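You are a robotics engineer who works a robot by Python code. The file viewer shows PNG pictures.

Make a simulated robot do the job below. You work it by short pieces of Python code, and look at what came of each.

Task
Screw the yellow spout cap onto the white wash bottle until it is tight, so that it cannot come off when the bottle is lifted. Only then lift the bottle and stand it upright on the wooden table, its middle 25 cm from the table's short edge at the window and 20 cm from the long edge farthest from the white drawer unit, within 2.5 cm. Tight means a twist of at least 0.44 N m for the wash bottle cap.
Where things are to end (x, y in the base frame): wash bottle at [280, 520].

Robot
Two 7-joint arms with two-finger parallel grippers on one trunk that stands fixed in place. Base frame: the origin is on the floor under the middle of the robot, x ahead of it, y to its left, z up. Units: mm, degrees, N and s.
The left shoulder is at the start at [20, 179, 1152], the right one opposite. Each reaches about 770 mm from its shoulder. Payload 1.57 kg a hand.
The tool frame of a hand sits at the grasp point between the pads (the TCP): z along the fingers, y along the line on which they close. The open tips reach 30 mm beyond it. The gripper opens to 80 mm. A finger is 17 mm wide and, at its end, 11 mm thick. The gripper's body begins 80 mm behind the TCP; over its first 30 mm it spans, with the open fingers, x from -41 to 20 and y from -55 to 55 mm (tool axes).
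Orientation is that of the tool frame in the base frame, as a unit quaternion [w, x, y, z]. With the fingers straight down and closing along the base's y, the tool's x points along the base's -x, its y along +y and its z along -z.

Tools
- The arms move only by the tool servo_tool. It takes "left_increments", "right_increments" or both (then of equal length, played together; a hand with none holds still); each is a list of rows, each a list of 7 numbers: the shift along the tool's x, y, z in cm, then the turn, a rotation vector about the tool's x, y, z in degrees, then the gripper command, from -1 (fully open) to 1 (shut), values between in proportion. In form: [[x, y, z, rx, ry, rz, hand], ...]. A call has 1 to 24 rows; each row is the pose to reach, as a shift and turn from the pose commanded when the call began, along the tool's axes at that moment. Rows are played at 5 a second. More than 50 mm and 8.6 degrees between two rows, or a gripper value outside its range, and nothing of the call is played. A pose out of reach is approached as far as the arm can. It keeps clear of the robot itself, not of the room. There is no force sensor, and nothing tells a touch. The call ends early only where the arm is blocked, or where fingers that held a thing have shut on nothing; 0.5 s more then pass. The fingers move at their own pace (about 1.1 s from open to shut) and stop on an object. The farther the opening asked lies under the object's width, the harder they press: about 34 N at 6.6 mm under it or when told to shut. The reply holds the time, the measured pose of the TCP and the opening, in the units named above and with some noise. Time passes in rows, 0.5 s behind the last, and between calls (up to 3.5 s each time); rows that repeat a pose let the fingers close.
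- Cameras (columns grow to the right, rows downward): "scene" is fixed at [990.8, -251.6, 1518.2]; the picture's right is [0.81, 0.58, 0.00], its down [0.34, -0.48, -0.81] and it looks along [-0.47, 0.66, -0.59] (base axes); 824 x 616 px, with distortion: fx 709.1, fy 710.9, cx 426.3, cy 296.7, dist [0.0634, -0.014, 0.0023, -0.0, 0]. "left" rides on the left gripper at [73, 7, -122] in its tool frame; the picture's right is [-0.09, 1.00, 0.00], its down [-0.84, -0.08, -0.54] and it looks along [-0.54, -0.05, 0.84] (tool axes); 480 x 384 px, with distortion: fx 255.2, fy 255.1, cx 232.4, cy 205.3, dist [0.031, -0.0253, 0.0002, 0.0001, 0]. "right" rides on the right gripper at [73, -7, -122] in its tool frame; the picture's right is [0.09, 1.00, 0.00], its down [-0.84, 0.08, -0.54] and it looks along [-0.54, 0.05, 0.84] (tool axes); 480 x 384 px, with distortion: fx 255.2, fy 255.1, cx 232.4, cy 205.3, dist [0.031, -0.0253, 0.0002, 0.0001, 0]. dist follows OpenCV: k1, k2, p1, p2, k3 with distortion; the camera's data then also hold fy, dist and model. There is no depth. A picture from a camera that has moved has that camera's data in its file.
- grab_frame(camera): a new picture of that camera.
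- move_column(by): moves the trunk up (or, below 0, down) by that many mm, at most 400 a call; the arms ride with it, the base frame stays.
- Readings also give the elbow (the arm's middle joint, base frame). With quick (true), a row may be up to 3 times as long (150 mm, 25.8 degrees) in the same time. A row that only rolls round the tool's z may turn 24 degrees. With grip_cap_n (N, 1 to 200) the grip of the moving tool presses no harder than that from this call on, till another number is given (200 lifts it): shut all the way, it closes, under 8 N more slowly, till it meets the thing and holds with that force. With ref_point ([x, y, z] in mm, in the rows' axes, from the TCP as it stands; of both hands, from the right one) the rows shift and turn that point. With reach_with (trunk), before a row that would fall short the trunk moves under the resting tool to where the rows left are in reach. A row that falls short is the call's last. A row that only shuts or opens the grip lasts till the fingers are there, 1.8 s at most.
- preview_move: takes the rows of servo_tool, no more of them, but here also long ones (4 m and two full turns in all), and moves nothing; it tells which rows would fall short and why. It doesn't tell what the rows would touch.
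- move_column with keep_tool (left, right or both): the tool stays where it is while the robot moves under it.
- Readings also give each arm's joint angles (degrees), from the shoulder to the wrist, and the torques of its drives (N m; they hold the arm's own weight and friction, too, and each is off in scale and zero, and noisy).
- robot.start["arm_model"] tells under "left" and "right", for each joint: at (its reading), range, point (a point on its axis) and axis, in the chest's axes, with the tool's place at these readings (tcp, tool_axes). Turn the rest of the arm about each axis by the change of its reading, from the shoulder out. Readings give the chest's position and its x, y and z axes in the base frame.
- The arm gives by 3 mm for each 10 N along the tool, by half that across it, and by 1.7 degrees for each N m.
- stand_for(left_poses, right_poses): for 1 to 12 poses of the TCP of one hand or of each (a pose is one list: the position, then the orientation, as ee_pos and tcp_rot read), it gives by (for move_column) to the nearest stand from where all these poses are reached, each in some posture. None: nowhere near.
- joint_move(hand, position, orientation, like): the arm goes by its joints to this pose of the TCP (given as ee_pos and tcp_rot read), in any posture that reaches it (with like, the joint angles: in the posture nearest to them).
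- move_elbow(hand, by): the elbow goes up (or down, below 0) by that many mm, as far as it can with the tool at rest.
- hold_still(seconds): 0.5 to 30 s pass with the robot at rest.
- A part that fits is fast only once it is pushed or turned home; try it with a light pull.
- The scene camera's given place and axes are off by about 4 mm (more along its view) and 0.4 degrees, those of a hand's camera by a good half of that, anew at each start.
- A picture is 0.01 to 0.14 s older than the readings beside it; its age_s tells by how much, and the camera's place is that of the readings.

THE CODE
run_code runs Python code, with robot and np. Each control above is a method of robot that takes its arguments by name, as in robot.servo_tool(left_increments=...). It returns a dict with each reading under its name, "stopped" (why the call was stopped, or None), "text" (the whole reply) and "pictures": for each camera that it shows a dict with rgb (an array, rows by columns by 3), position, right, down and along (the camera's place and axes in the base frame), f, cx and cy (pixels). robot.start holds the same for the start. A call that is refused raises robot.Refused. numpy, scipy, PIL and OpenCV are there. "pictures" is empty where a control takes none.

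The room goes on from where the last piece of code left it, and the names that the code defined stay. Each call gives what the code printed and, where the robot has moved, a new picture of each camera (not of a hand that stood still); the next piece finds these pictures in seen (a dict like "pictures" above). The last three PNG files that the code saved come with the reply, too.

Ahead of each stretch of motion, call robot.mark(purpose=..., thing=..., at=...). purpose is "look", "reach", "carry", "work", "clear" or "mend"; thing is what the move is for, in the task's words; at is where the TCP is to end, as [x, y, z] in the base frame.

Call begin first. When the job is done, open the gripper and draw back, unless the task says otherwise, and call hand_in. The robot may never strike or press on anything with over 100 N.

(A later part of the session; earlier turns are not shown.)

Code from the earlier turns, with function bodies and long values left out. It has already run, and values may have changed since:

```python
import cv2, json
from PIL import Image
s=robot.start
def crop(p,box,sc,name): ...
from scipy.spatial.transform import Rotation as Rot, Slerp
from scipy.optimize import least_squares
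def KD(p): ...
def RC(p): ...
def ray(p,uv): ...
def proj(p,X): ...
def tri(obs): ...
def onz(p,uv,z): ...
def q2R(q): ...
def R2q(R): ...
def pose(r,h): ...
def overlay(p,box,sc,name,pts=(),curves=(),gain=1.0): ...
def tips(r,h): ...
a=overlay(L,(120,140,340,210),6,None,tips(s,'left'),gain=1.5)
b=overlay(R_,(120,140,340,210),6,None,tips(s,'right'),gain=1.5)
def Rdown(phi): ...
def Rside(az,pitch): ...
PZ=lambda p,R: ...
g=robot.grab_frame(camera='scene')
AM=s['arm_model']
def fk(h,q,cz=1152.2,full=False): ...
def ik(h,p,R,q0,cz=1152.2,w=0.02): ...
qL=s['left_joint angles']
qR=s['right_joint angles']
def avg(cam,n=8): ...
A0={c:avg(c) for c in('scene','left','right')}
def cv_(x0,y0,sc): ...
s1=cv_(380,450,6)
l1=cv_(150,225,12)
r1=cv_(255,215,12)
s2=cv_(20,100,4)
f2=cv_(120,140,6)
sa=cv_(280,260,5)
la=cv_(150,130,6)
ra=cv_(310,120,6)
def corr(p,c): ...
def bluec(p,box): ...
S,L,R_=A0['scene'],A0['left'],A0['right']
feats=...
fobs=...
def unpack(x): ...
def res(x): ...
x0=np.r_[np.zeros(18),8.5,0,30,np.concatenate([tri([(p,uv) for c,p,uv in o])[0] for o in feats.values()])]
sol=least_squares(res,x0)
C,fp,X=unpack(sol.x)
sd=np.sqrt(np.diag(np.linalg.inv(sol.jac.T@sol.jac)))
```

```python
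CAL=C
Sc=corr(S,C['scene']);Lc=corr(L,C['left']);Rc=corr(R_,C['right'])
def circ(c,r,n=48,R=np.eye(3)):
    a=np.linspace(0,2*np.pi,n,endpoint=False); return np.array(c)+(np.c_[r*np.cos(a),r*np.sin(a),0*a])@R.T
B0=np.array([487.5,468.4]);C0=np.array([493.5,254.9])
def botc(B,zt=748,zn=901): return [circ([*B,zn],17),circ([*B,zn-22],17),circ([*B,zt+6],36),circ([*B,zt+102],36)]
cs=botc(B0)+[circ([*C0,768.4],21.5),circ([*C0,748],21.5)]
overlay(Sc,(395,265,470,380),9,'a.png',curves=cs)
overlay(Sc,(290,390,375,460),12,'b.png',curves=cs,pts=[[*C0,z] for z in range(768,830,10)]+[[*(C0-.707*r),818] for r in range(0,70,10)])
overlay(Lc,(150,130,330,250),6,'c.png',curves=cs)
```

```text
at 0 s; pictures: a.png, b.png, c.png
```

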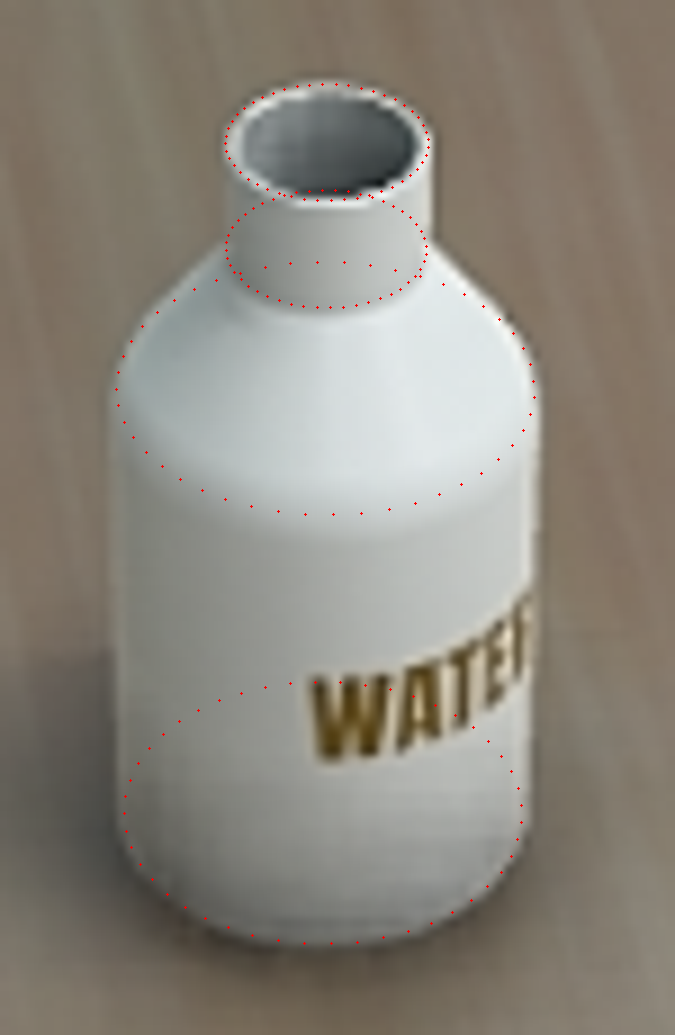

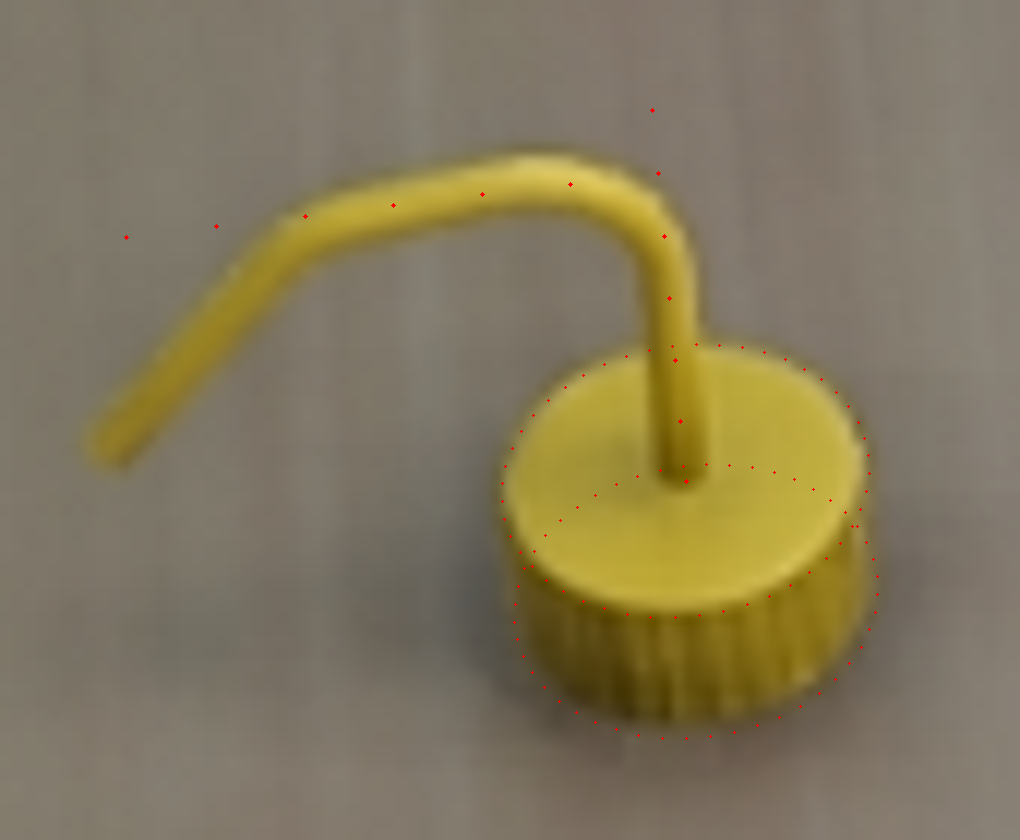

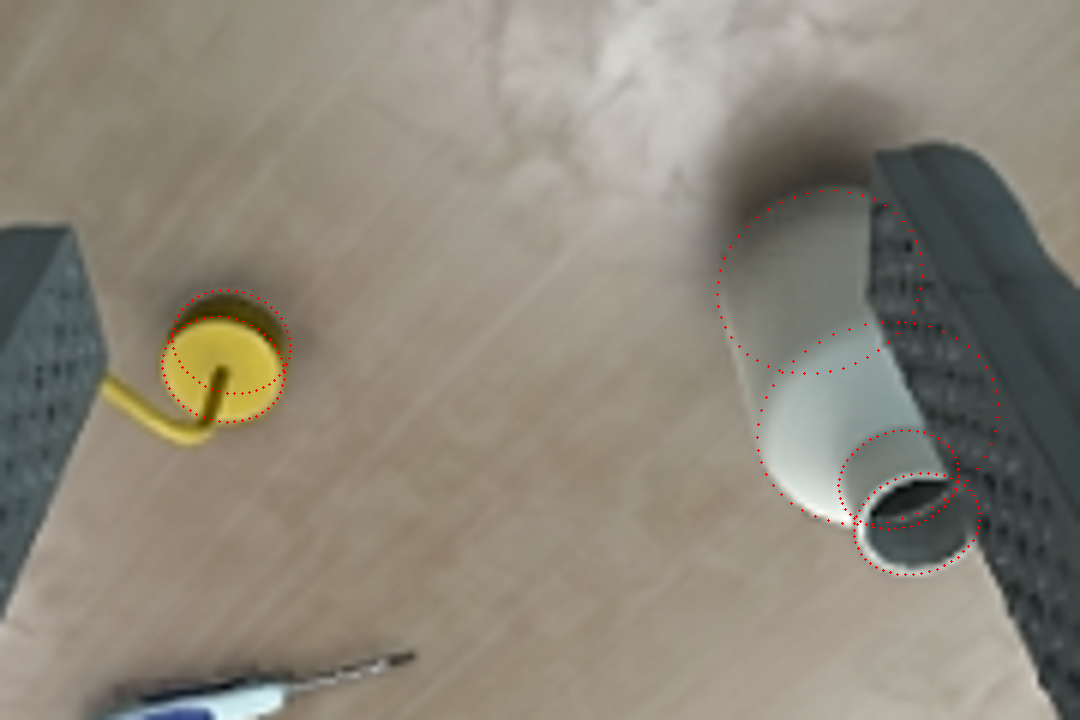

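```python
n=np.array([-.7071,.7071,0])
print('table edge',[onz(Sc,uv,749)@n for uv in[(255,235),(750,195)]],'long',[onz(Sc,uv,749)@[.7071,.7071,0] for uv in[(243,245),(211.5,612)]])
print([onz(Sc,uv,749) for uv in[(255,235),(750,195),(243,245),(211.5,612)]])
wl=[onz(Sc,uv,0) for uv in[(222,481),(150,489)]];print(wl,[w@n for w in wl])
def onplane(p,uv,n,d):
    o,r=ray(p,uv);return o+r*(d-o@n)/(r@n)
for d in(400,440,480): print(d,[onplane(Sc,uv,n,d) for uv in[(230,83),(656,59)]])
B1=np.array([380.,375.]);RS=Rside(55,12);zg=812
for cz in(1060,1030,1000):
    print(cz,'neck',ik('left',[*B0,912],Rdown(131),qL,cz),'cap',ik('left',[*C0,781],Rdown(250),qL,cz))
    print('   L',ik('left',[*B1,915],Rdown(180),qL,cz),'T',ik('left',[280,520,915],Rdown(180),qL,cz))
    print('   R',ik('right',np.r_[B1,zg]-8*RS[:,2],RS,qR,cz))
cz=1040
q1,e=ik('right',np.r_[B1,zg]-90*RS[:,2],RS,qR,cz);print(q1,e)
for t in np.linspace(0,1,9):
    P,R,pts=fk('right',np.array(qR)*(1-t)+q1*t,cz,True);print(P,R[:,2],R[:,0],'wr',pts[5],'el',pts[3])
print(robot.stand_for(left_poses=[PZ([*B0,912],Rdown(131)),PZ([*C0,781],Rdown(250)),PZ([*B1,915],Rdown(180)),PZ([280,520,915],Rdown(180))],right_poses=[PZ(np.r_[B1,zg]-8*RS[:,2],RS)])['text'])
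```

```text
table edge [np.float64(421.1240833871221), np.float64(413.56578939808344)] long [np.float64(361.1547057982278), np.float64(360.30414842058883)]
[array([-26.38, 569.19, 749.  ]), array([ 750.21, 1335.08,  749.  ]), array([-17.31, 528.07, 749.  ]), array([536.67, -27.12, 749.  ])]
[array([-170.  ,  448.32,    0.  ]), array([-303.15,  324.5 ,    0.  ])] [np.float64(437.2175204510596), np.float64(443.8163613574018)]
400 [array([  -8.94,  556.75, 1072.11]), array([ 552.52, 1118.21, 1071.94])]
440 [array([ -40.25,  582.01, 1058.32]), array([ 538.78, 1161.04, 1058.15])]
480 [array([ -71.55,  607.27, 1044.53]), array([ 525.04, 1203.87, 1044.35])]
1060 neck (array([-66.  , 139.8 ,  28.  ,  33.05, 138.31, -83.53, -69.34]), np.float64(0.12629538783039773)) cap (array([-66.  , 147.  ,  30.73,  78.47, 125.16, -51.27,  92.86]), np.float64(10.919970069045027))
   L (array([-27.79, 123.86,  15.15,  96.66, 118.95, -71.73,  14.69]), np.float64(0.0063595239157183)) T (array([ 12.6 , 113.42, -25.77,  90.88, 113.12, -78.54,  -9.33]), np.float64(0.014034033011071794))
   R (array([  49.13,  -17.08,  -89.5 ,   69.9 ,  -21.62,  -33.76, -105.41]), np.float64(0.03599611640581372))
1030 neck (array([-65.48, 140.97,  31.34,  27.92, 135.84, -89.1 , -70.55]), np.float64(0.14055245954129364)) cap (array([-66.  , 147.  ,  35.55,  74.53, 124.69, -59.76,  92.04]), np.float64(0.7031934656237332))
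   L (array([-24.76, 125.03,  15.88,  94.91, 121.19, -75.92,  13.5 ]), np.float64(0.0065224304153057985)) T (array([ 14.15, 113.6 , -21.84,  89.1 , 113.06, -84.41,  -9.45]), np.float64(0.012461163527599586))
   R (array([  24.15,  -23.  ,  -53.26,   74.24, -164.  ,   27.03,   -7.46]), np.float64(23.75035127875761))
1000 neck (array([-66.  , 145.45,  22.26,  18.06, 145.81, -94.61, -75.36]), np.float64(0.7254675713050617)) cap (array([-62.27, 147.  ,  35.43,  74.75, 126.25, -63.17,  91.4 ]), np.float64(0.02409621542778556))
   L (array([-22.39, 126.54,  16.85,  92.5 , 123.5 , -80.04,  12.15]), np.float64(0.007074511143292612)) T (array([ 14.44, 113.32, -16.41,  86.64, 112.55, -90.6 ,  -9.53]), np.float64(0.010464032680739182))
   R (array([  27.85,  -23.  ,  -53.84,   77.68, -164.  ,   32.58,   -3.32]), np.float64(25.988918718227296))
[  -2.24  -23.    -44.35   99.3  -164.     37.83  -31.89] 17.3650313547575
[398.46  42.33 953.42] [ 0.  0. -1.] [-1.  0. -0.] wr [ 398.4    42.18 1163.42] el [ 302.55 -205.15 1111.38]
[388.27 103.51 891.41] [-0.01  0.16 -0.99] [-1.    0.08  0.02] wr [ 389.94   69.71 1098.66] el [ 312.45 -184.1  1047.24]
[364.33 166.11 846.87] [-0.03  0.35 -0.94] [-0.98  0.17  0.1 ] wr [ 371.35   92.05 1043.26] el [ 306.44 -163.23  982.53]
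[334.96 225.03 823.26] [-0.06  0.55 -0.83] [-0.93  0.27  0.24] wr [346.93 109.09 997.95] el [ 284.97 -142.65  921.43]
[309.69 274.57 819.13] [-0.05  0.73 -0.68] [-0.83  0.35  0.44] wr [320.51 120.86 961.8 ] el [ 249.63 -122.47  867.79]
[296.39 309.47 827.77] [ 0.01  0.87 -0.5 ] [-0.66  0.38  0.65] wr [294.77 127.53 932.62] el [ 202.96 -102.76  824.86]
[298.38 325.9  838.81] [ 0.13  0.94 -0.33] [-0.43  0.35  0.83] wr [270.95 129.37 907.54] el [148.26 -83.6  795.02]
[312.89 322.19 841.31] [ 0.31  0.93 -0.2 ] [-0.16  0.26  0.95] wr [248.71 126.8  883.79] el [ 89.3  -65.07 779.66]
[331.7  299.15 827.41] [ 0.5   0.85 -0.15] [0.09 0.12 0.99] wr [226.36 120.31 859.31] el [ 29.98 -47.23 779.06]
by: None
at 0 s; pictures: scene
```

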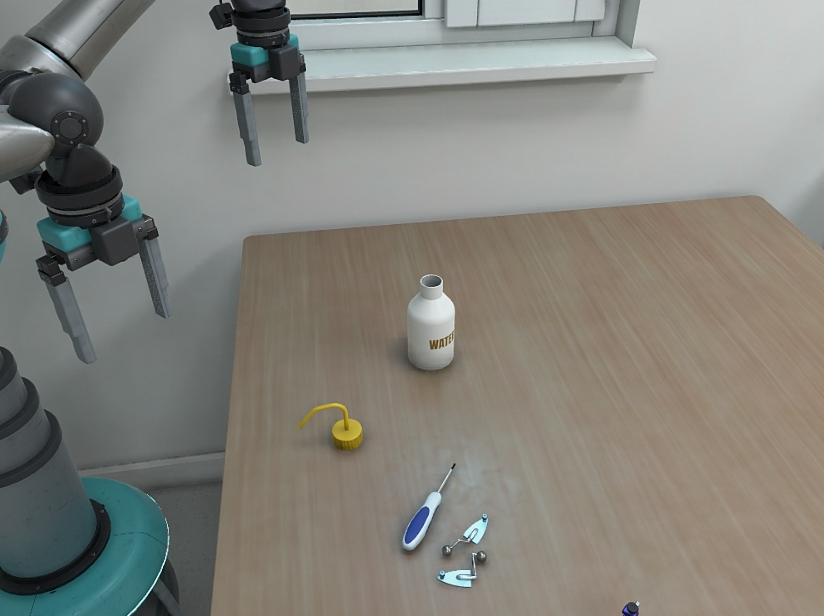

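```python
LP={'neck':PZ([*B0,912],Rdown(131)),'neckhov':PZ([*B0,945],Rdown(131)),'cap':PZ([*C0,781],Rdown(250)),'L':PZ([*B1,915],Rdown(180)),'L330':PZ([*B1,935],Rdown(330)),'L10':PZ([*B1,915],Rdown(10)),'T':PZ([280,520,915],Rdown(180))}
for k,v in LP.items(): print(k,robot.stand_for(left_poses=[v])['text'])
for d in(8,90): print('R',d,robot.stand_for(right_poses=[PZ(np.r_[B1,zg]-d*RS[:,2],RS)])['text'])
def rowsfrom(c,poses,grip):
    P,R=c; g=np.broadcast_to(grip,(len(poses),))
    return [[*map(float,R.T@(np.array(p)-P)/10),*map(float,np.degrees(Rot.from_matrix(R.T@r).as_rotvec())),float(gi)] for (p,r),gi in zip(poses,g)]
cmd={'left':(np.array([303.3,366.7,1126.6]),Rdown(180)),'right':(np.array([398.1,42.1,1065.3]),Rdown(180))}
for nm,ps in [('neck',[([*B0,945],Rdown(131)),([*B0,912],Rdown(131))]),('cap',[([*C0,860],Rdown(250)),([*C0,781],Rdown(250))])]:
    print(nm,robot.preview_move(left_increments=rowsfrom(cmd['left'],ps,-1))['text'])
# emulate lower trunk by raising the poses
for dz in(60,90,120,150,200):
  for nm,ps in [('neck',[([*B0,945+dz],Rdown(131)),([*B0,912+dz],Rdown(131))]),('cap',[([*C0,860+dz],Rdown(250)),([*C0,781+dz],Rdown(250))])]:
    print(dz,nm,robot.preview_move(left_increments=rowsfrom(cmd['left'],ps,-1))['text'])
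```

```text
neck by: None
neckhov by: None
cap by: -100.0
L by: 0.0
L330 by: 0.0
L10 by: 0.0
T by: 0.0
R 8 by: -200.0
R 90 by: -100.0
neck left hand would fall short: row 2 (row 2: joint 1, 2, 5 at its end (1 is at the shoulder); short by 33.0 mm and 0.0 degrees; another posture of the arm reaches the last pose; with reach_with the robot looks for a place from which the rows are in reach)
cap left hand would fall short: row 1, 2 (row 1: joint 1, 2 at its end (1 is at the shoulder); short by 23.0 mm and 4.0 degrees; another posture of the arm reaches the last pose; with reach_with the robot looks for a place from which the rows are in reach)
60 neck every row is in reach
60 cap left hand would fall short: row 2 (row 2: joint 1, 2 at its end (1 is at the shoulder); short by 60.0 mm and 0.0 degrees; another posture of the arm reaches the last pose; with reach_with the robot looks for a place from which the rows are in reach)
90 neck every row is in reach
90 cap left hand would fall short: row 2 (row 2: joint 1, 2 at its end (1 is at the shoulder); short by 30.0 mm and 0.0 degrees; another posture of the arm reaches the last pose; with reach_with the robot looks for a place from which the rows are in reach)
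120 neck every row is in reach
120 cap every row is in reach
150 neck left hand would fall short: row 1 (row 1: joint 1, 2 at its end (1 is at the shoulder); short by 6.0 mm and 1.0 degrees; another posture of the arm reaches the last pose; with reach_with the robot looks for a place from which the rows are in reach)
150 cap every row is in reach
200 neck left hand would fall short: row 1, 2 (row 1: joint 2 at its end (1 is at the shoulder); short by 22.0 mm and 5.0 degrees; the last pose is in reach with the trunk moved by 50.0 mm; with reach_with the robot looks for a place from which the rows are in reach)
200 cap every row is in reach
at 0 s; pictures: scene
```

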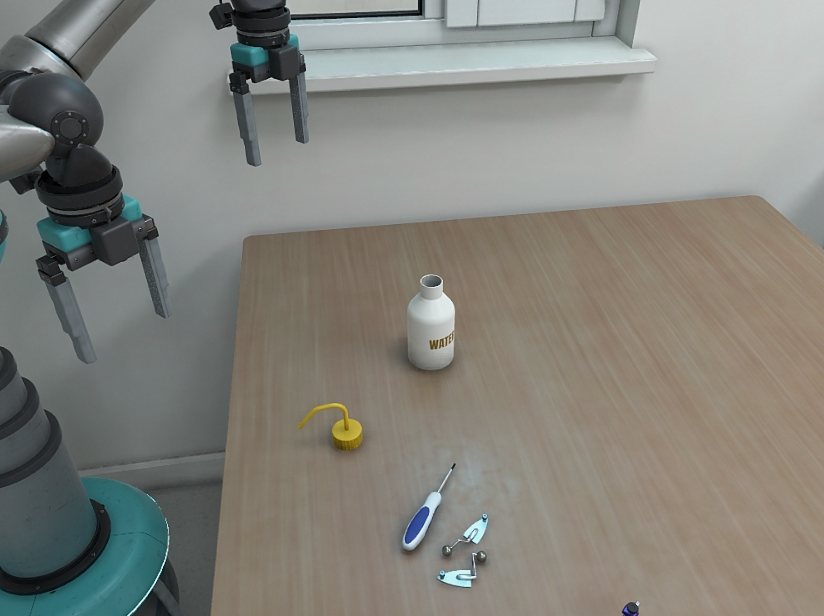

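```python
def ease(n): 
    t=np.arange(1,n+1)/n; return t*t*(3-2*t)
def trap(n,a=.25):
    t=(np.arange(n)+.5)/n; v=np.minimum(1,np.minimum(t,1-t)/a); return np.cumsum(v)/v.sum()
def line(a,b,ts):
    sl=Slerp([0,1],Rot.from_matrix([a[1],b[1]])); return [(np.array(a[0])*(1-t)+np.array(b[0])*t,sl(min(t,1)).as_matrix()) for t in ts]
def track(h,ps,q,cz,w=.05,show=True):
    out=[]
    for p,R in ps:
        q,e=ik(h,p,R,q,cz,w); out.append(q)
        if show: print(p,q,round(e,1),fk(h,q,cz,True)[2][3])
    return out
dz=160
for B1 in (np.array([380.,375.]),np.array([370.,355.])):
  for az in(55,65):
    RS=Rside(az,12)
    pre=(np.r_[B1,zg+dz]-95*RS[:,2],RS); gr=(np.r_[B1,zg+dz]-8*RS[:,2],RS)
    ps=line(cmd['right'],pre,trap(21,.12))+line(pre,gr,[.33,.66,1])
    print(B1,az,np.degrees(Rot.from_matrix(RS.T@Rdown(180)).magnitude()),robot.preview_move(right_increments=rowsfrom(cmd['right'],ps,-1))['text'])
B1=np.array([380.,375.]);RS=Rside(55,12)
pre=(np.r_[B1,zg+dz]-95*RS[:,2],RS); gr=(np.r_[B1,zg+dz]-8*RS[:,2],RS)
ps=line(cmd['right'],pre,trap(21,.12))+line(pre,gr,[.33,.66,1])
_=track('right',ps,qR,1152.2)
```

```text
[380. 375.] 55 137.94130772900735 every row is in reach
[380. 375.] 65 130.63870085459453 every row is in reach
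[370. 355.] 55 137.94130772900735 every row is in reach
[370. 355.] 65 130.63870085459453 every row is in reach
[ 397.34   44.84 1064.51] [ 103.25   10.67  -83.67   83.63  -77.17   99.25 -104.05] 0.0 [ 302.92 -205.53 1221.98]
[ 395.05   53.07 1062.16] [ 102.26   10.82  -82.95   83.51  -76.29   97.47 -100.78] 0.0 [ 303.94 -206.32 1217.38]
[ 391.23   66.79 1058.23] [100.52  11.27 -81.83  83.85 -75.12  94.1  -95.22] 0.0 [ 305.45 -208.67 1209.23]
[ 387.39   80.62 1054.27] [ 98.66  11.94 -80.8   84.83 -74.38  90.2  -89.46] 0.0 [ 306.71 -212.13 1200.36]
[ 383.55   94.44 1050.31] [ 96.69  12.76 -79.92  86.41 -74.14  85.82 -83.53] 0.0 [ 307.62 -216.39 1190.87]
[ 379.7   108.27 1046.35] [ 94.64  13.69 -79.22  88.49 -74.49  80.98 -77.39] 0.0 [ 308.15 -221.13 1180.81]
[ 375.86  122.1  1042.39] [ 92.52  14.63 -78.74  90.97 -75.52  75.74 -70.98] 0.0 [ 308.25 -225.96 1170.33]
[ 372.01  135.92 1038.43] [ 90.36  15.53 -78.52  93.75 -77.36  70.15 -64.18] 0.0 [ 307.96 -230.5  1159.57]
[ 368.17  149.75 1034.47] [ 88.2   16.3  -78.6   96.71 -80.18  64.3  -56.81] 0.0 [ 307.32 -234.34 1148.71]
[ 364.32  163.58 1030.51] [ 86.05  16.84 -78.99  99.73 -84.27  58.37 -48.61] 0.0 [ 306.45 -237.03 1137.76]
[ 360.48  177.4  1026.55] [ 83.81  17.06 -79.58 102.69 -90.05  52.7  -39.22] 0.0 [ 305.43 -238.04 1126.33]
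[ 356.63  191.23 1022.59] [ 81.13  16.79 -79.97 105.47 -98.12  47.98 -28.35] 0.0 [ 304.16 -236.67 1112.77]
[ 352.79  205.06 1018.63] [  77.28   15.85  -79.45  107.92 -108.74   45.31  -16.34] 0.0 [ 301.8  -231.99 1093.84]
[ 348.94  218.88 1014.66] [  71.87   14.07  -77.76  109.93 -120.97   45.23   -4.7 ] 0.0 [ 296.68 -223.22 1067.83]
[ 345.1   232.71 1010.7 ] [  65.38   11.46  -75.57  111.35 -133.34   46.91    5.26] 0.0 [ 287.33 -210.23 1037.4 ]
[ 341.26  246.54 1006.74] [  58.48    8.14  -73.62  112.05 -145.23   49.2    13.33] 0.0 [ 273.17 -193.58 1006.24]
[ 337.41  260.36 1002.78] [  51.51    4.27  -72.21  111.92 -156.65   51.29   19.88] 0.0 [ 254.22 -174.04  976.93]
[333.57 274.19 998.82] [  30.93   -6.12  -59.5   110.56 -164.     56.25    4.19] 3.8 [ 179.77 -123.95  913.4 ]
[329.75 287.91 994.89] [   5.4   -23.    -44.18  107.83 -164.     54.33  -27.62] 17.3 [ 64.64 -47.28 894.89]
[327.46 296.14 992.54] [   3.36  -23.    -44.99  106.1  -164.     48.57  -26.39] 23.6 [ 55.2  -47.02 893.56]
[326.7  298.88 991.75] [   2.7   -23.    -45.28  105.47 -164.     46.59  -25.99] 25.7 [ 52.11 -46.93 893.2 ]
[342.81 321.89 985.78] [  10.28  -23.    -46.83   97.29 -164.     42.74  -20.05] 26.1 [ 85.39 -46.44 899.8 ]
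[358.92 344.89 979.81] [  18.72  -23.    -49.41   88.46 -164.     38.62  -12.61] 26.3 [120.72 -45.66 912.14]
[375.51 368.59 973.66] [  29.06  -23.    -54.07   78.44 -164.     34.05   -1.96] 26.4 [160.31 -44.34 933.73]
at 0 s; pictures: scene
```

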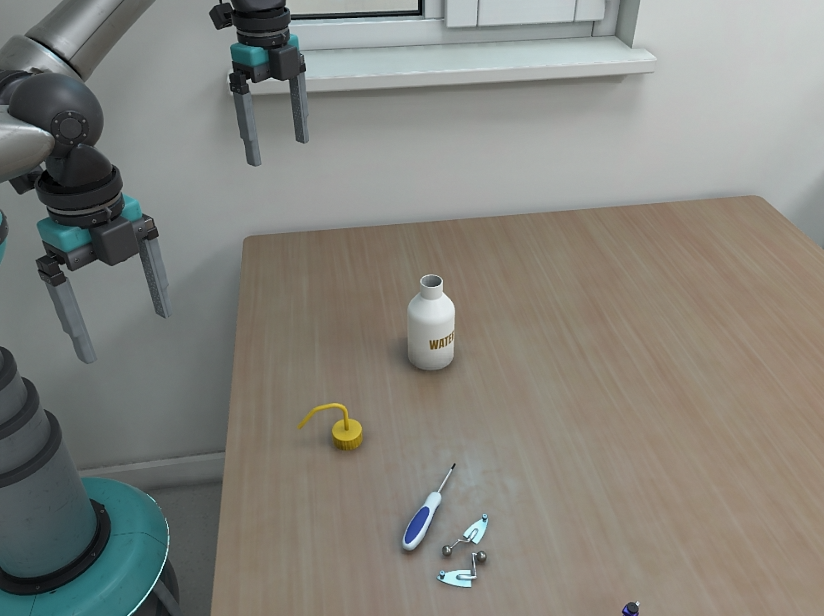

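```python
def ikfix(h,p,R,q0,cz,j,val):
    def f(q):
        P,RR=fk(h,q,cz); return np.r_[P-p,np.degrees(Rot.from_matrix(R.T@RR).as_rotvec())*3,(q[j]-val)]
    r=least_squares(f,np.array(q0,float)); return r.x,np.linalg.norm(r.fun[:6])
for az in(55,70):
  RS=Rside(az,12)
  for d in(8,95):
    print('az',az,'d',d); q=[55,-16,-93,74,-16,-35,-103]
    for v in(-70,-85,-100,-115,-130,-145):
        q,e=ikfix('right',np.r_[B1,zg]-d*RS[:,2],RS,q,992,2,v); print('  ',q,round(e,2),fk('right',q,992,True)[2][3])
```

```text
az 55 d 8
   [  39.41  -19.95  -70.     79.23   -7.83  -39.14 -141.37] 0.0 [195.46 -54.88 793.6 ]
   [  55.22  -16.6   -85.     79.23   -8.34  -41.52 -115.92] 0.0 [243.98 -69.03 839.35]
   [  70.99  -17.26 -100.     79.23   -7.34  -43.78  -92.06] 0.0 [273.5  -66.22 899.39]
   [  86.84  -22.   -115.     79.24   -5.07  -45.64  -68.15] 0.0 [279.36 -46.38 965.65]
   [ 102.97  -31.26 -130.     79.24   -1.71  -46.76  -42.57] 0.0 [ 255.76   -9.62 1027.58]
   [ 119.9   -45.85 -145.     79.24    2.5   -46.62  -13.38] 0.0 [ 197.38   41.   1067.19]
az 55 d 95
   [  31.37   -8.69  -70.    106.39   -7.35  -52.66 -146.9 ] 0.0 [ 175.99 -108.96  754.64]
   [  51.69   -4.16  -85.    106.39   -8.2   -55.73 -119.68] 0.0 [ 247.8  -129.99  815.11]
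   [  71.63   -5.04 -100.    106.39   -7.35  -58.68  -94.45] 0.0 [ 291.42 -125.91  896.61]
   [  92.39  -11.59 -115.    106.4    -4.93  -61.21  -67.82] 0.0 [300.39 -95.63 991.64]
   [ 116.74  -26.52 -130.    106.4    -0.53  -62.66  -34.46] 0.0 [ 252.3   -29.82 1088.58]
   [ 148.29  -52.03 -139.83  106.22    4.31  -61.55    9.06] 2.1 [ 125.08   61.56 1120.83]
az 70 d 8
   [  47.09  -14.66  -70.     76.43   26.03  -27.09 -165.68] 0.0 [227.98 -79.8  811.8 ]
   [  60.41  -11.77  -85.     76.43   13.39  -22.08 -132.97] 0.0 [264.1  -92.24 856.14]
   [  73.79  -12.34 -100.     76.44   -5.91  -21.11  -94.09] 0.0 [286.07 -89.77 909.46]
   [  87.04  -16.41 -115.     76.44  -22.24  -24.83  -57.56] 0.0 [291.14 -72.39 965.94]
   [  99.89  -24.13 -130.     76.45  -29.7   -31.79  -28.12] 0.0 [ 276.25  -40.43 1018.16]
   [ 111.87  -35.53 -145.     76.45  -29.69  -40.18   -3.51] 0.0 [ 239.89    3.17 1055.2 ]
az 70 d 95
   [  44.67    1.07  -70.    102.8    22.51  -37.05 -157.88] 0.0 [ 231.89 -158.07  791.35]
   [  60.44    4.59  -85.    102.8    10.72  -31.94 -128.36] 0.0 [ 275.64 -174.42  849.77]
   [  76.17    3.9  -100.    102.81   -4.84  -31.05  -95.81] 0.0 [ 302.77 -171.23  917.27]
   [  91.98   -1.12 -115.    102.81  -19.06  -34.88  -63.51] 0.0 [ 310.9  -147.92  990.03]
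   [ 108.05  -11.38 -130.    102.82  -27.51  -43.19  -33.64] 0.0 [ 293.05 -100.57 1061.76]
   [ 124.85  -28.79 -145.    102.82  -28.37  -55.33   -4.19] 0.0 [ 236.34  -24.78 1114.3 ]
at 0 s; pictures: none, as the robot has not moved
```

```python
LOG=[]
def show(r):
    LOG.append(r)
    print('t',r['t'],'stopped',r['stopped'],'chest',r['chest position'])
    for h in('left','right'):
        P,R=pose(r,h); print(h,P,'err',P-cmd[h][0],np.degrees(Rot.from_matrix(cmd[h][1].T@R).as_rotvec()),'w',r[h+'_gripper_width'],'\n  q',r[h+'_joint angles'],'tau',r[h+'_joint torques'],'el',r[h+'_elbow'])
def go(left=None,gl=-1,right=None,gr=-1,check=True,**kw):
    a={}
    if left: a['left_increments']=rowsfrom(cmd['left'],left,gl)
    if right: a['right_increments']=rowsfrom(cmd['right'],right,gr)
    if check:
        t=robot.preview_move(**a)['text']
        if 'every row is in reach' not in t or 'short' in t: raise RuntimeError(t)
    r=robot.servo_tool(**a,**kw)
    if left: cmd['left']=(np.array(left[-1][0],float),left[-1][1])
    if right: cmd['right']=(np.array(right[-1][0],float),right[-1][1])
    show(r)
    if r['stopped']: print(r['text'])
    return r
robot.mark(purpose='reach',thing='wash bottle',at=[487.5,468.4,913])
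r=robot.move_column(by=-95)
for h in cmd: cmd[h]=(cmd[h][0]+[0,0,-95],cmd[h][1])
show(r); print(r['text'])
hov=(np.array([481,464,948.]),Rdown(131))
ps=line(cmd['left'],hov,trap(10,.25))
# stay a little higher on the way so that the leading finger clears the rim
ts=trap(10,.25)
ps=[(p+[0,0,22*np.sin(np.pi*t**1.5)],R) for (p,R),t in zip(ps,ts)]
r1_=go(left=ps)
```

```text
t 1.7 stopped None chest [-0.7, -1.0, 1056.2]
left [ 304.6  365.3 1031.9] err [ 1.3 -1.4  0.3] [ 0.  0. -0.] w 80.0 
  q [2.3, 120.8, 10.4, 104.8, 123.0, -93.3, 18.1] tau [5.99, 10.06, 3.34, -3.0, -0.12, 0.08, -0.01] el [40.5, 427.8, 1209.4]
right [398.7  42.  970.7] err [ 0.6 -0.1  0.4] [0.   0.   0.11] w 80.0 
  q [103.6, 10.7, -83.9, 83.6, -77.5, 99.8, -105.2] tau [14.45, 0.87, 7.74, -0.62, -0.03, -0.22, 0.15] el [301.9, -204.9, 1126.7]
t: 1.7
left_ee_pos: [304.6, 365.3, 1031.9]
left_tcp_rot: [0.0, 0.0, 1.0, 0.0]
left_gripper_width: 80.0
left_joint angles: [2.3, 120.8, 10.4, 104.8, 123.0, -93.3, 18.1]
left_joint torques: [5.99, 10.06, 3.34, -3.0, -0.12, 0.08, -0.01]
left_elbow: [40.5, 427.8, 1209.4]
right_ee_pos: [398.7, 42.0, 970.7]
right_tcp_rot: [0.0, 0.001, 1.0, 0.0]
right_gripper_width: 80.0
right_joint angles: [103.6, 10.7, -83.9, 83.6, -77.5, 99.8, -105.2]
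right_joint torques: [14.45, 0.87, 7.74, -0.62, -0.03, -0.22, 0.15]
right_elbow: [301.9, -204.9, 1126.7]
trunk travel left (down, up): [-110.0, 460.0]
chest position: [-0.7, -1.0, 1056.2]
chest axes: [[1.0, 0.0, 0.0001], [0.0, 1.0, 0.0001], [-0.0001, -0.0001, 1.0]]
t 4.2 stopped None chest [-0.7, -0.9, 1056.2]
left [480.3 465.7 949. ] err [-0.7  1.7  1. ] [ 0.1  -0.05  0.03] w 80.0 
  q [-61.6, 137.9, 35.3, 34.9, 129.8, -89.1, -66.7] tau [15.01, 4.7, 1.66, -3.78, -0.12, 0.07, -0.01] el [230.9, 364.5, 1146.2]
right [398.7  42.  970.3] err [ 0.6 -0.1  0. ] [0.   0.   0.11] w 80.0 
  q [103.6, 10.6, -84.0, 83.6, -77.5, 99.8, -105.2] tau [14.42, 0.48, 8.08, -0.84, -0.02, -0.08, 0.11] el [301.1, -207.1, 1129.4]
at 4 s; pictures: scene, right, left
```

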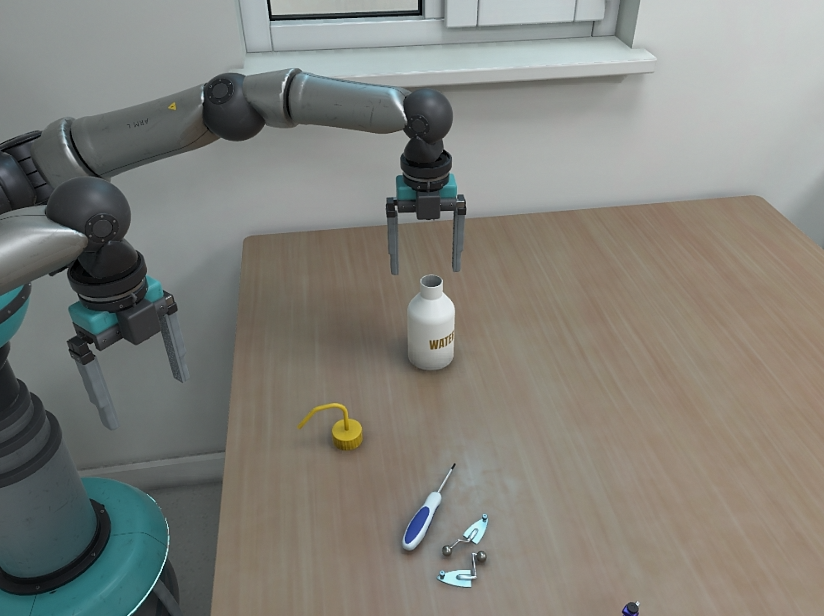

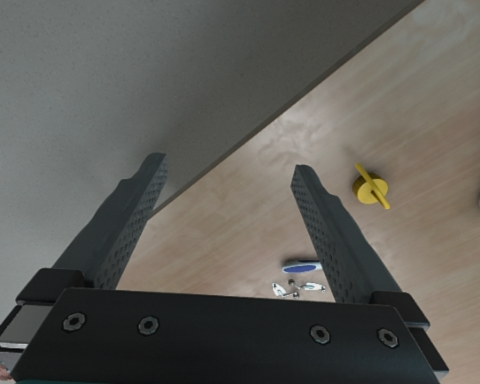

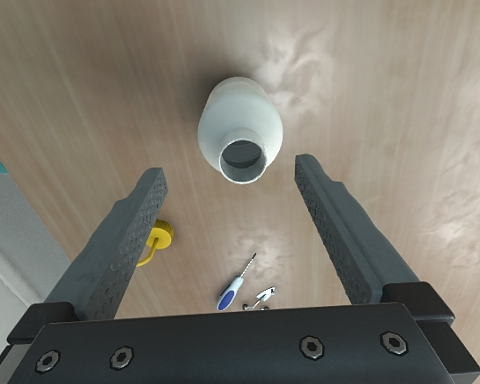

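```python
A1={c:avg(c,4) for c in('scene','left','right')}
def camrel(p,c):
    P,R=c; return R.T@(p['position']-P), np.degrees(Rot.from_matrix(R.T@RC(p)).as_rotvec())
for h in('left','right'):
    print(h,camrel(A1[h],cmd[h]),camrel(seen[h],cmd[h]), camrel(r1_['pictures'][h],cmd[h]) if h in r1_['pictures'] else None)
    print(' start',camrel(A0[h],fk(h,s[h+'_joint angles'],1151.6)))
    print(' fk',fk(h,r1_[h+'_joint angles'],1056.6)[0],cmd[h][0])
overlay(corr(A1['left'],CAL['left']),(180,60,310,200),7,'a.png',curves=botc(B0))
overlay(corr(A1['scene'],CAL['scene']),(370,230,480,330),9,'b.png',curves=botc(B0),pts=[cmd['left'][0]+cmd['left'][1]@[x,y,28.8] for x in(-8.4,8.4) for y in(-41.2,41.2)])
overlay(corr(A1['left'],CAL['left']),(120,205,300,320),6,'c.png',curves=[circ([*C0,768.4],21)],pts=X)
```

```text
left (array([  73.41,    6.7 , -120.7 ]), array([-24.83, -27.21,  92.35])) (array([  73.41,    6.7 , -120.7 ]), array([-24.83, -27.21,  92.35])) None
 start (array([  71.42,    6.93, -120.62]), array([-24.78, -27.27,  92.42]))
 fk [480.36 464.81 948.14] [481. 464. 948.]
right (array([  72.5,   -7.7, -120.3]), array([-26.65, -24.29,  82.24])) (array([  72.5,   -7.7, -120.3]), array([-26.65, -24.29,  82.24])) None
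 start (array([  72.22,   -7.04, -122.01]), array([-26.43, -24.34,  82.34]))
 fk [398.52  42.03 969.53] [398.1  42.1 970.3]
at 4 s; pictures: a.png, b.png, c.png
```

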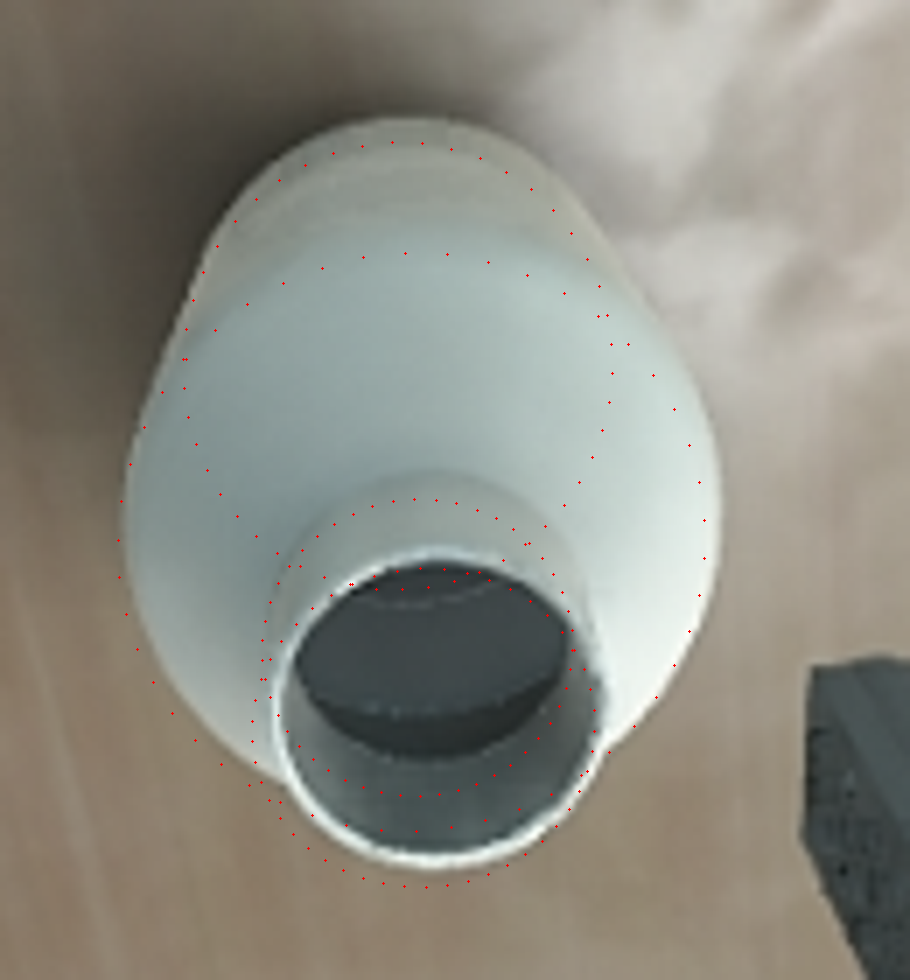

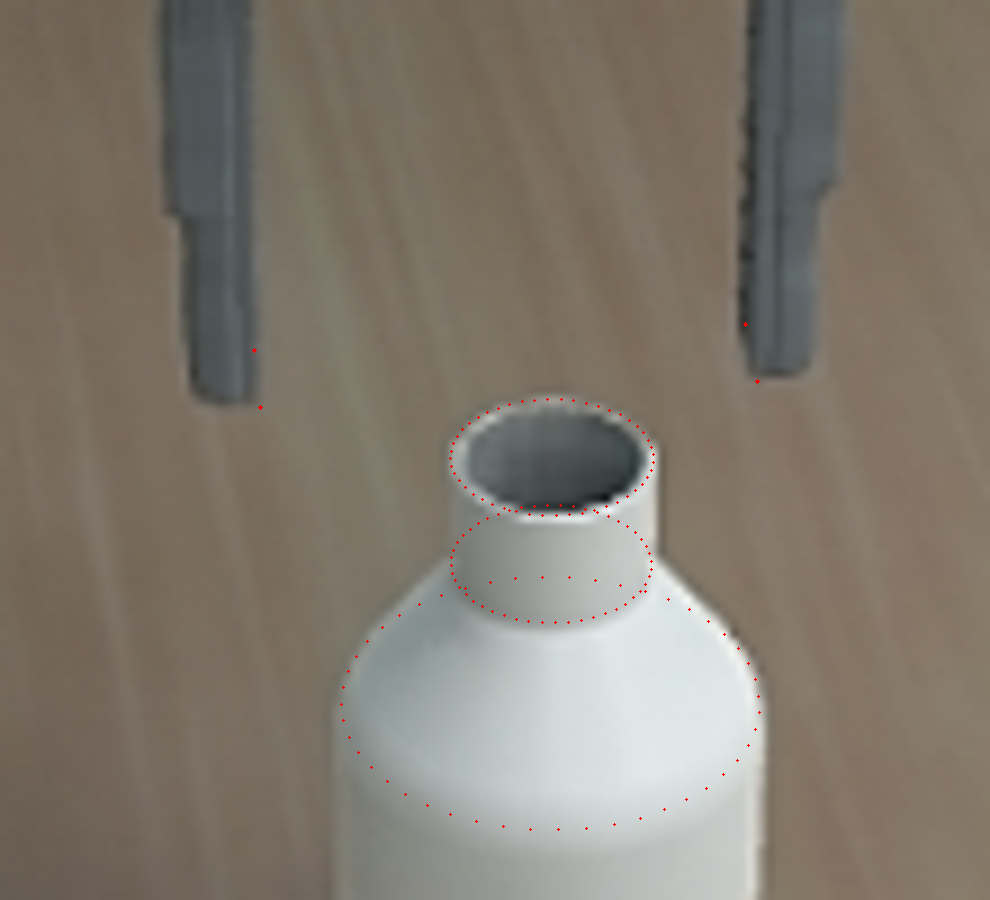

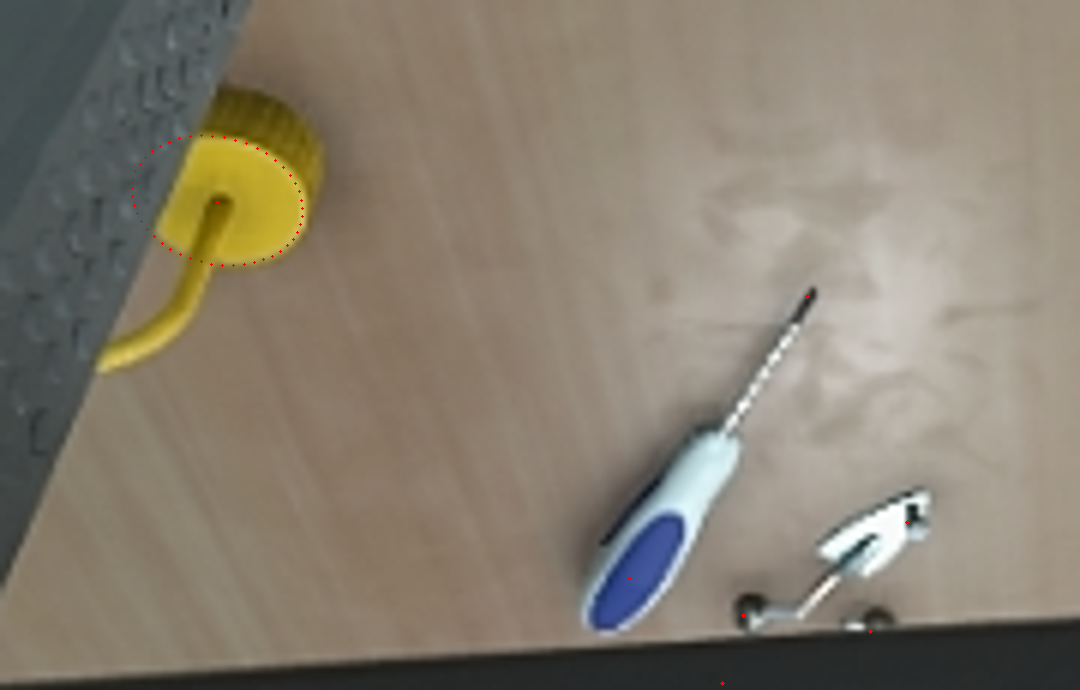

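```python
EXT={'left':(np.array([72.6,6.9,-121.3]),Rot.from_rotvec(np.radians([-24.8,-27.24,92.38])).as_matrix()),
     'right':(np.array([72.6,-7.1,-121.5]),Rot.from_rotvec(np.radians([-26.54,-24.31,82.29])).as_matrix())}
def hcam(h,tp,rgb=None):
    p=dict(A0[h]); P,R=tp; p['position']=P+R@EXT[h][0]; p['right'],p['down'],p['along']=(R@EXT[h][1]).T
    if rgb is not None: p['rgb']=rgb
    return p
CZ=1056.6
def tpose(r,h,cz=None):
    P,R=fk(h,r[h+'_joint angles'],cz or CZ); P2,R2=pose(r,h)
    return (0.7*P+0.3*P2, Rot.from_matrix([R,R2]).mean().as_matrix())
TP={'L0':('left',tpose(s,'left',1151.6)),'R0':('right',tpose(s,'right',1151.6)),'L1':('left',tpose(r1_,'left')),'R1':('right',tpose(r1_,'right'))}
nm={'scene':'S','left':'L0','right':'R0'}
F={k:[(nm[c],uv) for c,p,uv in o] for k,o in feats.items() if k!='neck'}
c1=cv_(120,205,6);c2=cv_(180,60,7);c3=cv_(370,230,9)
F['cap'].append(('L1',c1(219,203)));F['sd'].append(('L1',c1(814,290)));F['b1'].append(('L1',c1(750,611)));F['p1'].append(('L1',c1(914,517)));F['blue'].append(('L1',bluec(A1['left'],(217,289,236,311))))
F['neck']=[]
def bb(f,l,t,r,b): 
    a=f(l if l is not None else np.nan,t if t is not None else np.nan);c=f(r if r is not None else np.nan,b if b is not None else np.nan);return np.array([*a,*c])
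RING=[('neck','rn','S',bb(c3,449,395,658,521)),('neck','rn','L1',bb(c2,274,547,605,870)),('neck','rn','L0',bb(la,856,473,None,576))]
FO=[(nm[c],nm[h],80,sxy,uv) for c,p,rd,h,sxy,uv in fobs]+[('S','L1',80,(-1,-1),c3(258,404)),('S','L1',80,(-1,1),c3(750,378))]
X0={k:x for k,x in zip(feats,X)}
def bundle(verbose=True):
    global CAL,XF,PAR,TPc
    ks=list(F);vs=list(TP);pn=['fx','fw','fz','rn','rc'];p0=np.array([8.5,1,30,17,21]);ps=np.array([.5,2,1.,1,1])
    def un(x):
        C={'scene':x[0:6],'left':x[6:12],'right':x[12:18]};par=dict(zip(pn,x[18:23]));i=23
        Xs=dict(zip(ks,x[i:i+3*len(ks)].reshape(-1,3)));i+=3*len(ks);d=dict(zip(vs,x[i:].reshape(-1,6)))
        tp={v:(TP[v][1][0]+d[v][:3],TP[v][1][1]@Rot.from_rotvec(np.radians(d[v][3:])).as_matrix()) for v in vs}
        return C,par,Xs,d,tp
    def res(x):
        C,par,Xs,d,tp=un(x);r=[]
        cams={v:corr(hcam(TP[v][0],tp[v]),C[TP[v][0]]) for v in vs};cams['S']=corr(S,C['scene'])
        for c,sg in(('scene',[4,4,6,.4,.4,.4]),('left',[2,2,3,.25,.25,.25]),('right',[2,2,3,.25,.25,.25])): r+=list(C[c]/sg)
        r+=list((x[18:23]-p0)/ps)
        for v in vs: r+=list(d[v]/[.5,.5,.5,.07,.07,.07])
        for k in ks:
            for v,uv in F[k]: r+=list((proj(cams[v],Xs[k])[0]-uv)/.4)
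        for k,rn,v,b in RING:
            u=proj(cams[v],circ(Xs[k],par[rn],120)); e=(np.r_[u.min(0)-.3,u.max(0)+.3]-b)/.3; r+=list(e[~np.isnan(e)])
        for v,hv,w,(sx,sy),uv in FO:
            P,R=tp[hv]; r+=list((proj(cams[v],P+R@[sx*par['fx'],sy*(w/2+par['fw']),par['fz']])[0]-uv)/.5)
        return np.array(r)
    x0=np.r_[CAL['scene'],CAL['left'],CAL['right'],p0,np.concatenate([X0[k] for k in ks]),np.zeros(6*len(vs))]
    sol=least_squares(res,x0); CAL,PAR,XF,d,TPc=un(sol.x); X0.update(XF)
    sd=np.sqrt(np.diag(np.linalg.inv(sol.jac.T@sol.jac)))
    if verbose:
        print(CAL,{k:round(v,2) for k,v in PAR.items()}); 
        for i,k in enumerate(ks): print(k,XF[k],sd[23+3*i:26+3*i])
        print('rms',np.sqrt(np.mean(sol.fun**2)),'max',np.abs(sol.fun).max(),d)
bundle()
def HC(h,tp,rgb): return corr(hcam(h,tp,rgb),CAL[h])
def SC(p): return corr(p,CAL['scene'])
overlay(HC('left',TPc['L1'],A1['left']['rgb']),(180,60,310,200),7,'a.png',curves=botc(XF['neck'][:2],749,XF['neck'][2]))
B1=np.array([380.,375.]);RS=Rside(57,12);zg=812
preR=np.r_[B1,zg+60]-95*RS[:,2]
q1,e=ikfix('right',preR,RS,[62,-4,-93,106,-8,-55,-106],CZ,2,-95);print(q1,e)
for t in np.linspace(0,1,9):
    P,R,pts=fk('right',np.array(qR)*(1-t)+q1*t,CZ,True);print(P,R[:,2],R[:,0],'wr',pts[5],'el',pts[3])
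```

```text
{'scene': array([ 2.11,  4.81,  2.13, -0.32,  0.11, -0.08]), 'left': array([1.22, 0.25, 5.01, 0.15, 0.23, 0.2 ]), 'right': array([ 1.88,  0.92,  0.5 , -0.24,  0.02,  0.  ])} {'fx': np.float64(8.34), 'fw': np.float64(1.17), 'fz': np.float64(29.37), 'rn': np.float64(16.63), 'rc': np.float64(21.0)}
cap [494.01 254.79 768.58] [0.72 0.73 1.34]
tip [447.81 209.3  783.48] [0.81 0.87 1.55]
sd [644.65 305.2  751.65] [0.86 0.83 1.42]
b1 [712.28 186.23 754.61] [0.98 0.89 1.5 ]
b2 [750.43 204.12 754.72] [1.04 1.   1.62]
blue [665.25 189.97 762.78] [0.92 0.84 1.44]
p1 [724.65 252.56 755.75] [0.96 0.9  1.48]
p2 [726.29 155.59 756.14] [1.04 0.95 1.59]
neck [487.84 469.75 900.  ] [0.48 0.5  1.09]
rms 0.584927305464694 max 2.117273472481145 {'L0': array([ 0.03,  0.33, -0.01,  0.  , -0.01, -0.04]), 'R0': array([ 0.02, -0.15,  0.11,  0.  , -0.01,  0.  ]), 'L1': array([-0.09, -0.17, -0.03, -0.01,  0.02,  0.04]), 'R1': array([ 0., -0.,  0.,  0., -0., -0.])}
[  64.84   -2.59  -95.    106.08   -7.63  -53.97 -103.36] 1.225653704875996e-09
[398.46  42.33 970.02] [ 0.  0. -1.] [-1.  0. -0.] wr [ 398.4    42.18 1180.02] el [ 302.55 -205.15 1127.98]
[356.02 124.04 941.29] [-0.16  0.31 -0.94] [-0.99 -0.07  0.14] wr [ 389.82   58.69 1137.98] el [ 308.31 -196.69 1103.28]
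[310.95 195.09 939.8 ] [-0.31  0.58 -0.75] [-0.95 -0.12  0.3 ] wr [ 376.17   73.5  1098.11] el [ 311.65 -188.23 1078.1 ]
[278.42 251.14 957.61] [-0.38  0.78 -0.49] [-0.87 -0.13  0.47] wr [ 357.87   86.57 1061.07] el [ 312.56 -179.78 1052.71]
[267.34 290.88 980.57] [-0.32  0.92 -0.22] [-0.76 -0.11  0.64] wr [ 335.46   97.85 1027.46] el [ 311.01 -171.34 1027.34]
[277.53 314.81 993.03] [-0.15  0.99 -0.02] [-0.6  -0.07  0.8 ] wr [309.53 107.32 997.77] el [ 307.03 -162.93 1002.25]
[300.24 323.77 983.3 ] [0.09 0.99 0.05] [-0.39 -0.01  0.92] wr [280.77 114.96 972.36] el [ 300.66 -154.55  977.69]
[321.89 318.   947.68] [ 0.34  0.94 -0.02] [-0.15  0.07  0.99] wr [249.86 120.78 951.52] el [ 291.98 -146.2   953.91]
[329.39 297.07 891.75] [ 0.53  0.82 -0.21] [0.11 0.17 0.98] wr [217.53 124.78 935.41] el [ 281.08 -137.9   931.14]
at 4 s; pictures: a.png
```

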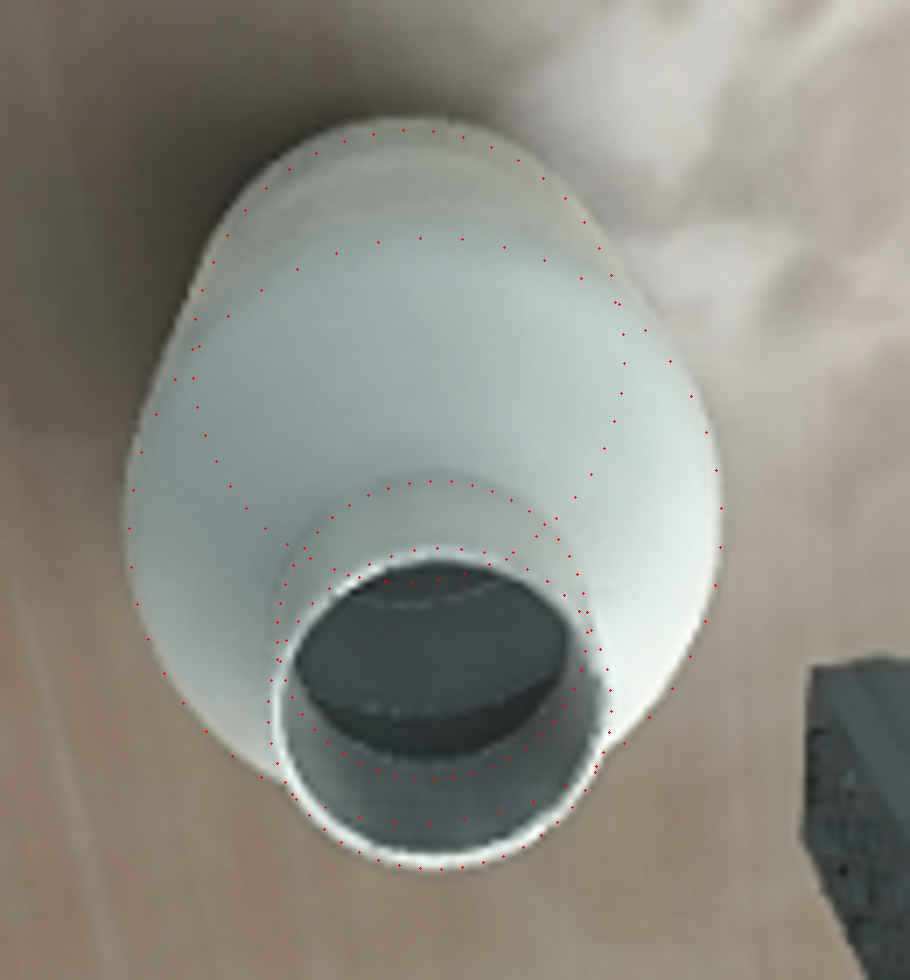

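```python
preR=np.r_[B1,zg]-95*RS[:,2]
q1,e=ikfix('right',preR,RS,[62,-4,-93,106,-8,-55,-106],CZ,2,-97);print(q1,e)
for t in np.linspace(0,1,7):
    P,R,pts=fk('right',np.array(qR)*(1-t)+q1*t,CZ,True);print(P,'wr',pts[5],'el',pts[3])
robot.mark(purpose='reach',thing='wash bottle',at=[float(v) for v in preR])
r2=robot.joint_move(hand='right',position=[float(v) for v in preR],orientation=R2q(RS),like=[float(v) for v in q1])
cmd['right']=(preR,RS);show(r2)
N0=np.array([487.6,469.9,912.])
robot.mark(purpose='reach',thing='wash bottle',at=N0.tolist())
g=lambda w:1-w/40
ps=line(cmd['left'],(N0,Rdown(131)),ease(4)); ps+= [ps[-1]]
r3=go(left=ps,gl=[g(74),g(66),g(58),g(50),1],grip_cap_n=25)
```

```text
[  55.27   -1.73  -97.     99.51  -18.1   -47.6  -102.18] 6.996238010503196e-11
[398.46  42.33 970.02] wr [ 398.4    42.18 1180.02] el [ 302.55 -205.15 1127.98]
[348.93 142.72 924.5 ] wr [ 393.26   61.43 1112.98] el [ 310.62 -194.59 1086.69]
[302.31 226.01 919.82] wr [ 376.09   78.57 1049.89] el [ 312.3  -184.05 1044.58]
[283.65 284.42 933.84] wr [348.15  93.51 992.94] el [ 307.52 -173.54 1002.68]
[296.31 315.51 935.18] wr [311.06 106.21 943.99] el [ 296.41 -163.09  962.03]
[321.24 319.44 901.31] wr [266.8  116.64 904.49] el [ 279.26 -152.69  923.61]
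[329.39 297.07 831.75] wr [217.53 124.78 875.41] el [ 256.53 -142.37  888.36]
t 8.0 stopped None chest [-0.6, -0.9, 1055.9]
left [480.4 465.7 948.9] err [-0.6  1.7  0.9] [-0.15 -0.06 -0.07] w 80.0 
  q [-61.5, 137.9, 35.3, 35.0, 129.8, -89.1, -66.6] tau [14.54, 5.32, 1.83, -4.08, -0.01, -0.01, -0.05] el [230.9, 364.5, 1146.2]
right [330.1 296.4 831.6] err [ 0.71 -0.67 -0.15] [ 0.01 -0.09  0.19] w 80.0 
  q [55.2, -1.6, -97.0, 99.6, -18.2, -47.6, -102.0] tau [10.31, -3.05, 7.88, 3.34, -0.44, 0.28, 0.11] el [256.4, -140.8, 888.6]
t 10.5 stopped None chest [0.0, 0.7, 1054.5]
left [488.6 471.  911.7] err [ 1.   1.1 -0.3] [-0.21  0.1   0.03] w 34.1 
  q [-65.7, 140.8, 25.5, 31.3, 141.0, -84.2, -70.7] tau [15.35, 4.42, 1.32, -5.1, -0.05, 0.06, -0.04] el [240.8, 355.5, 1125.5]
right [330.2 296.7 831.8] err [ 0.81 -0.37  0.05] [-0.04  0.13  0.08] w 80.0 
  q [55.5, -1.7, -96.9, 99.8, -17.8, -47.7, -102.2] tau [10.45, -2.77, 7.86, 3.23, -0.44, 0.14, 0.06] el [257.2, -139.9, 888.8]
at 11 s; pictures: scene, right, left
```

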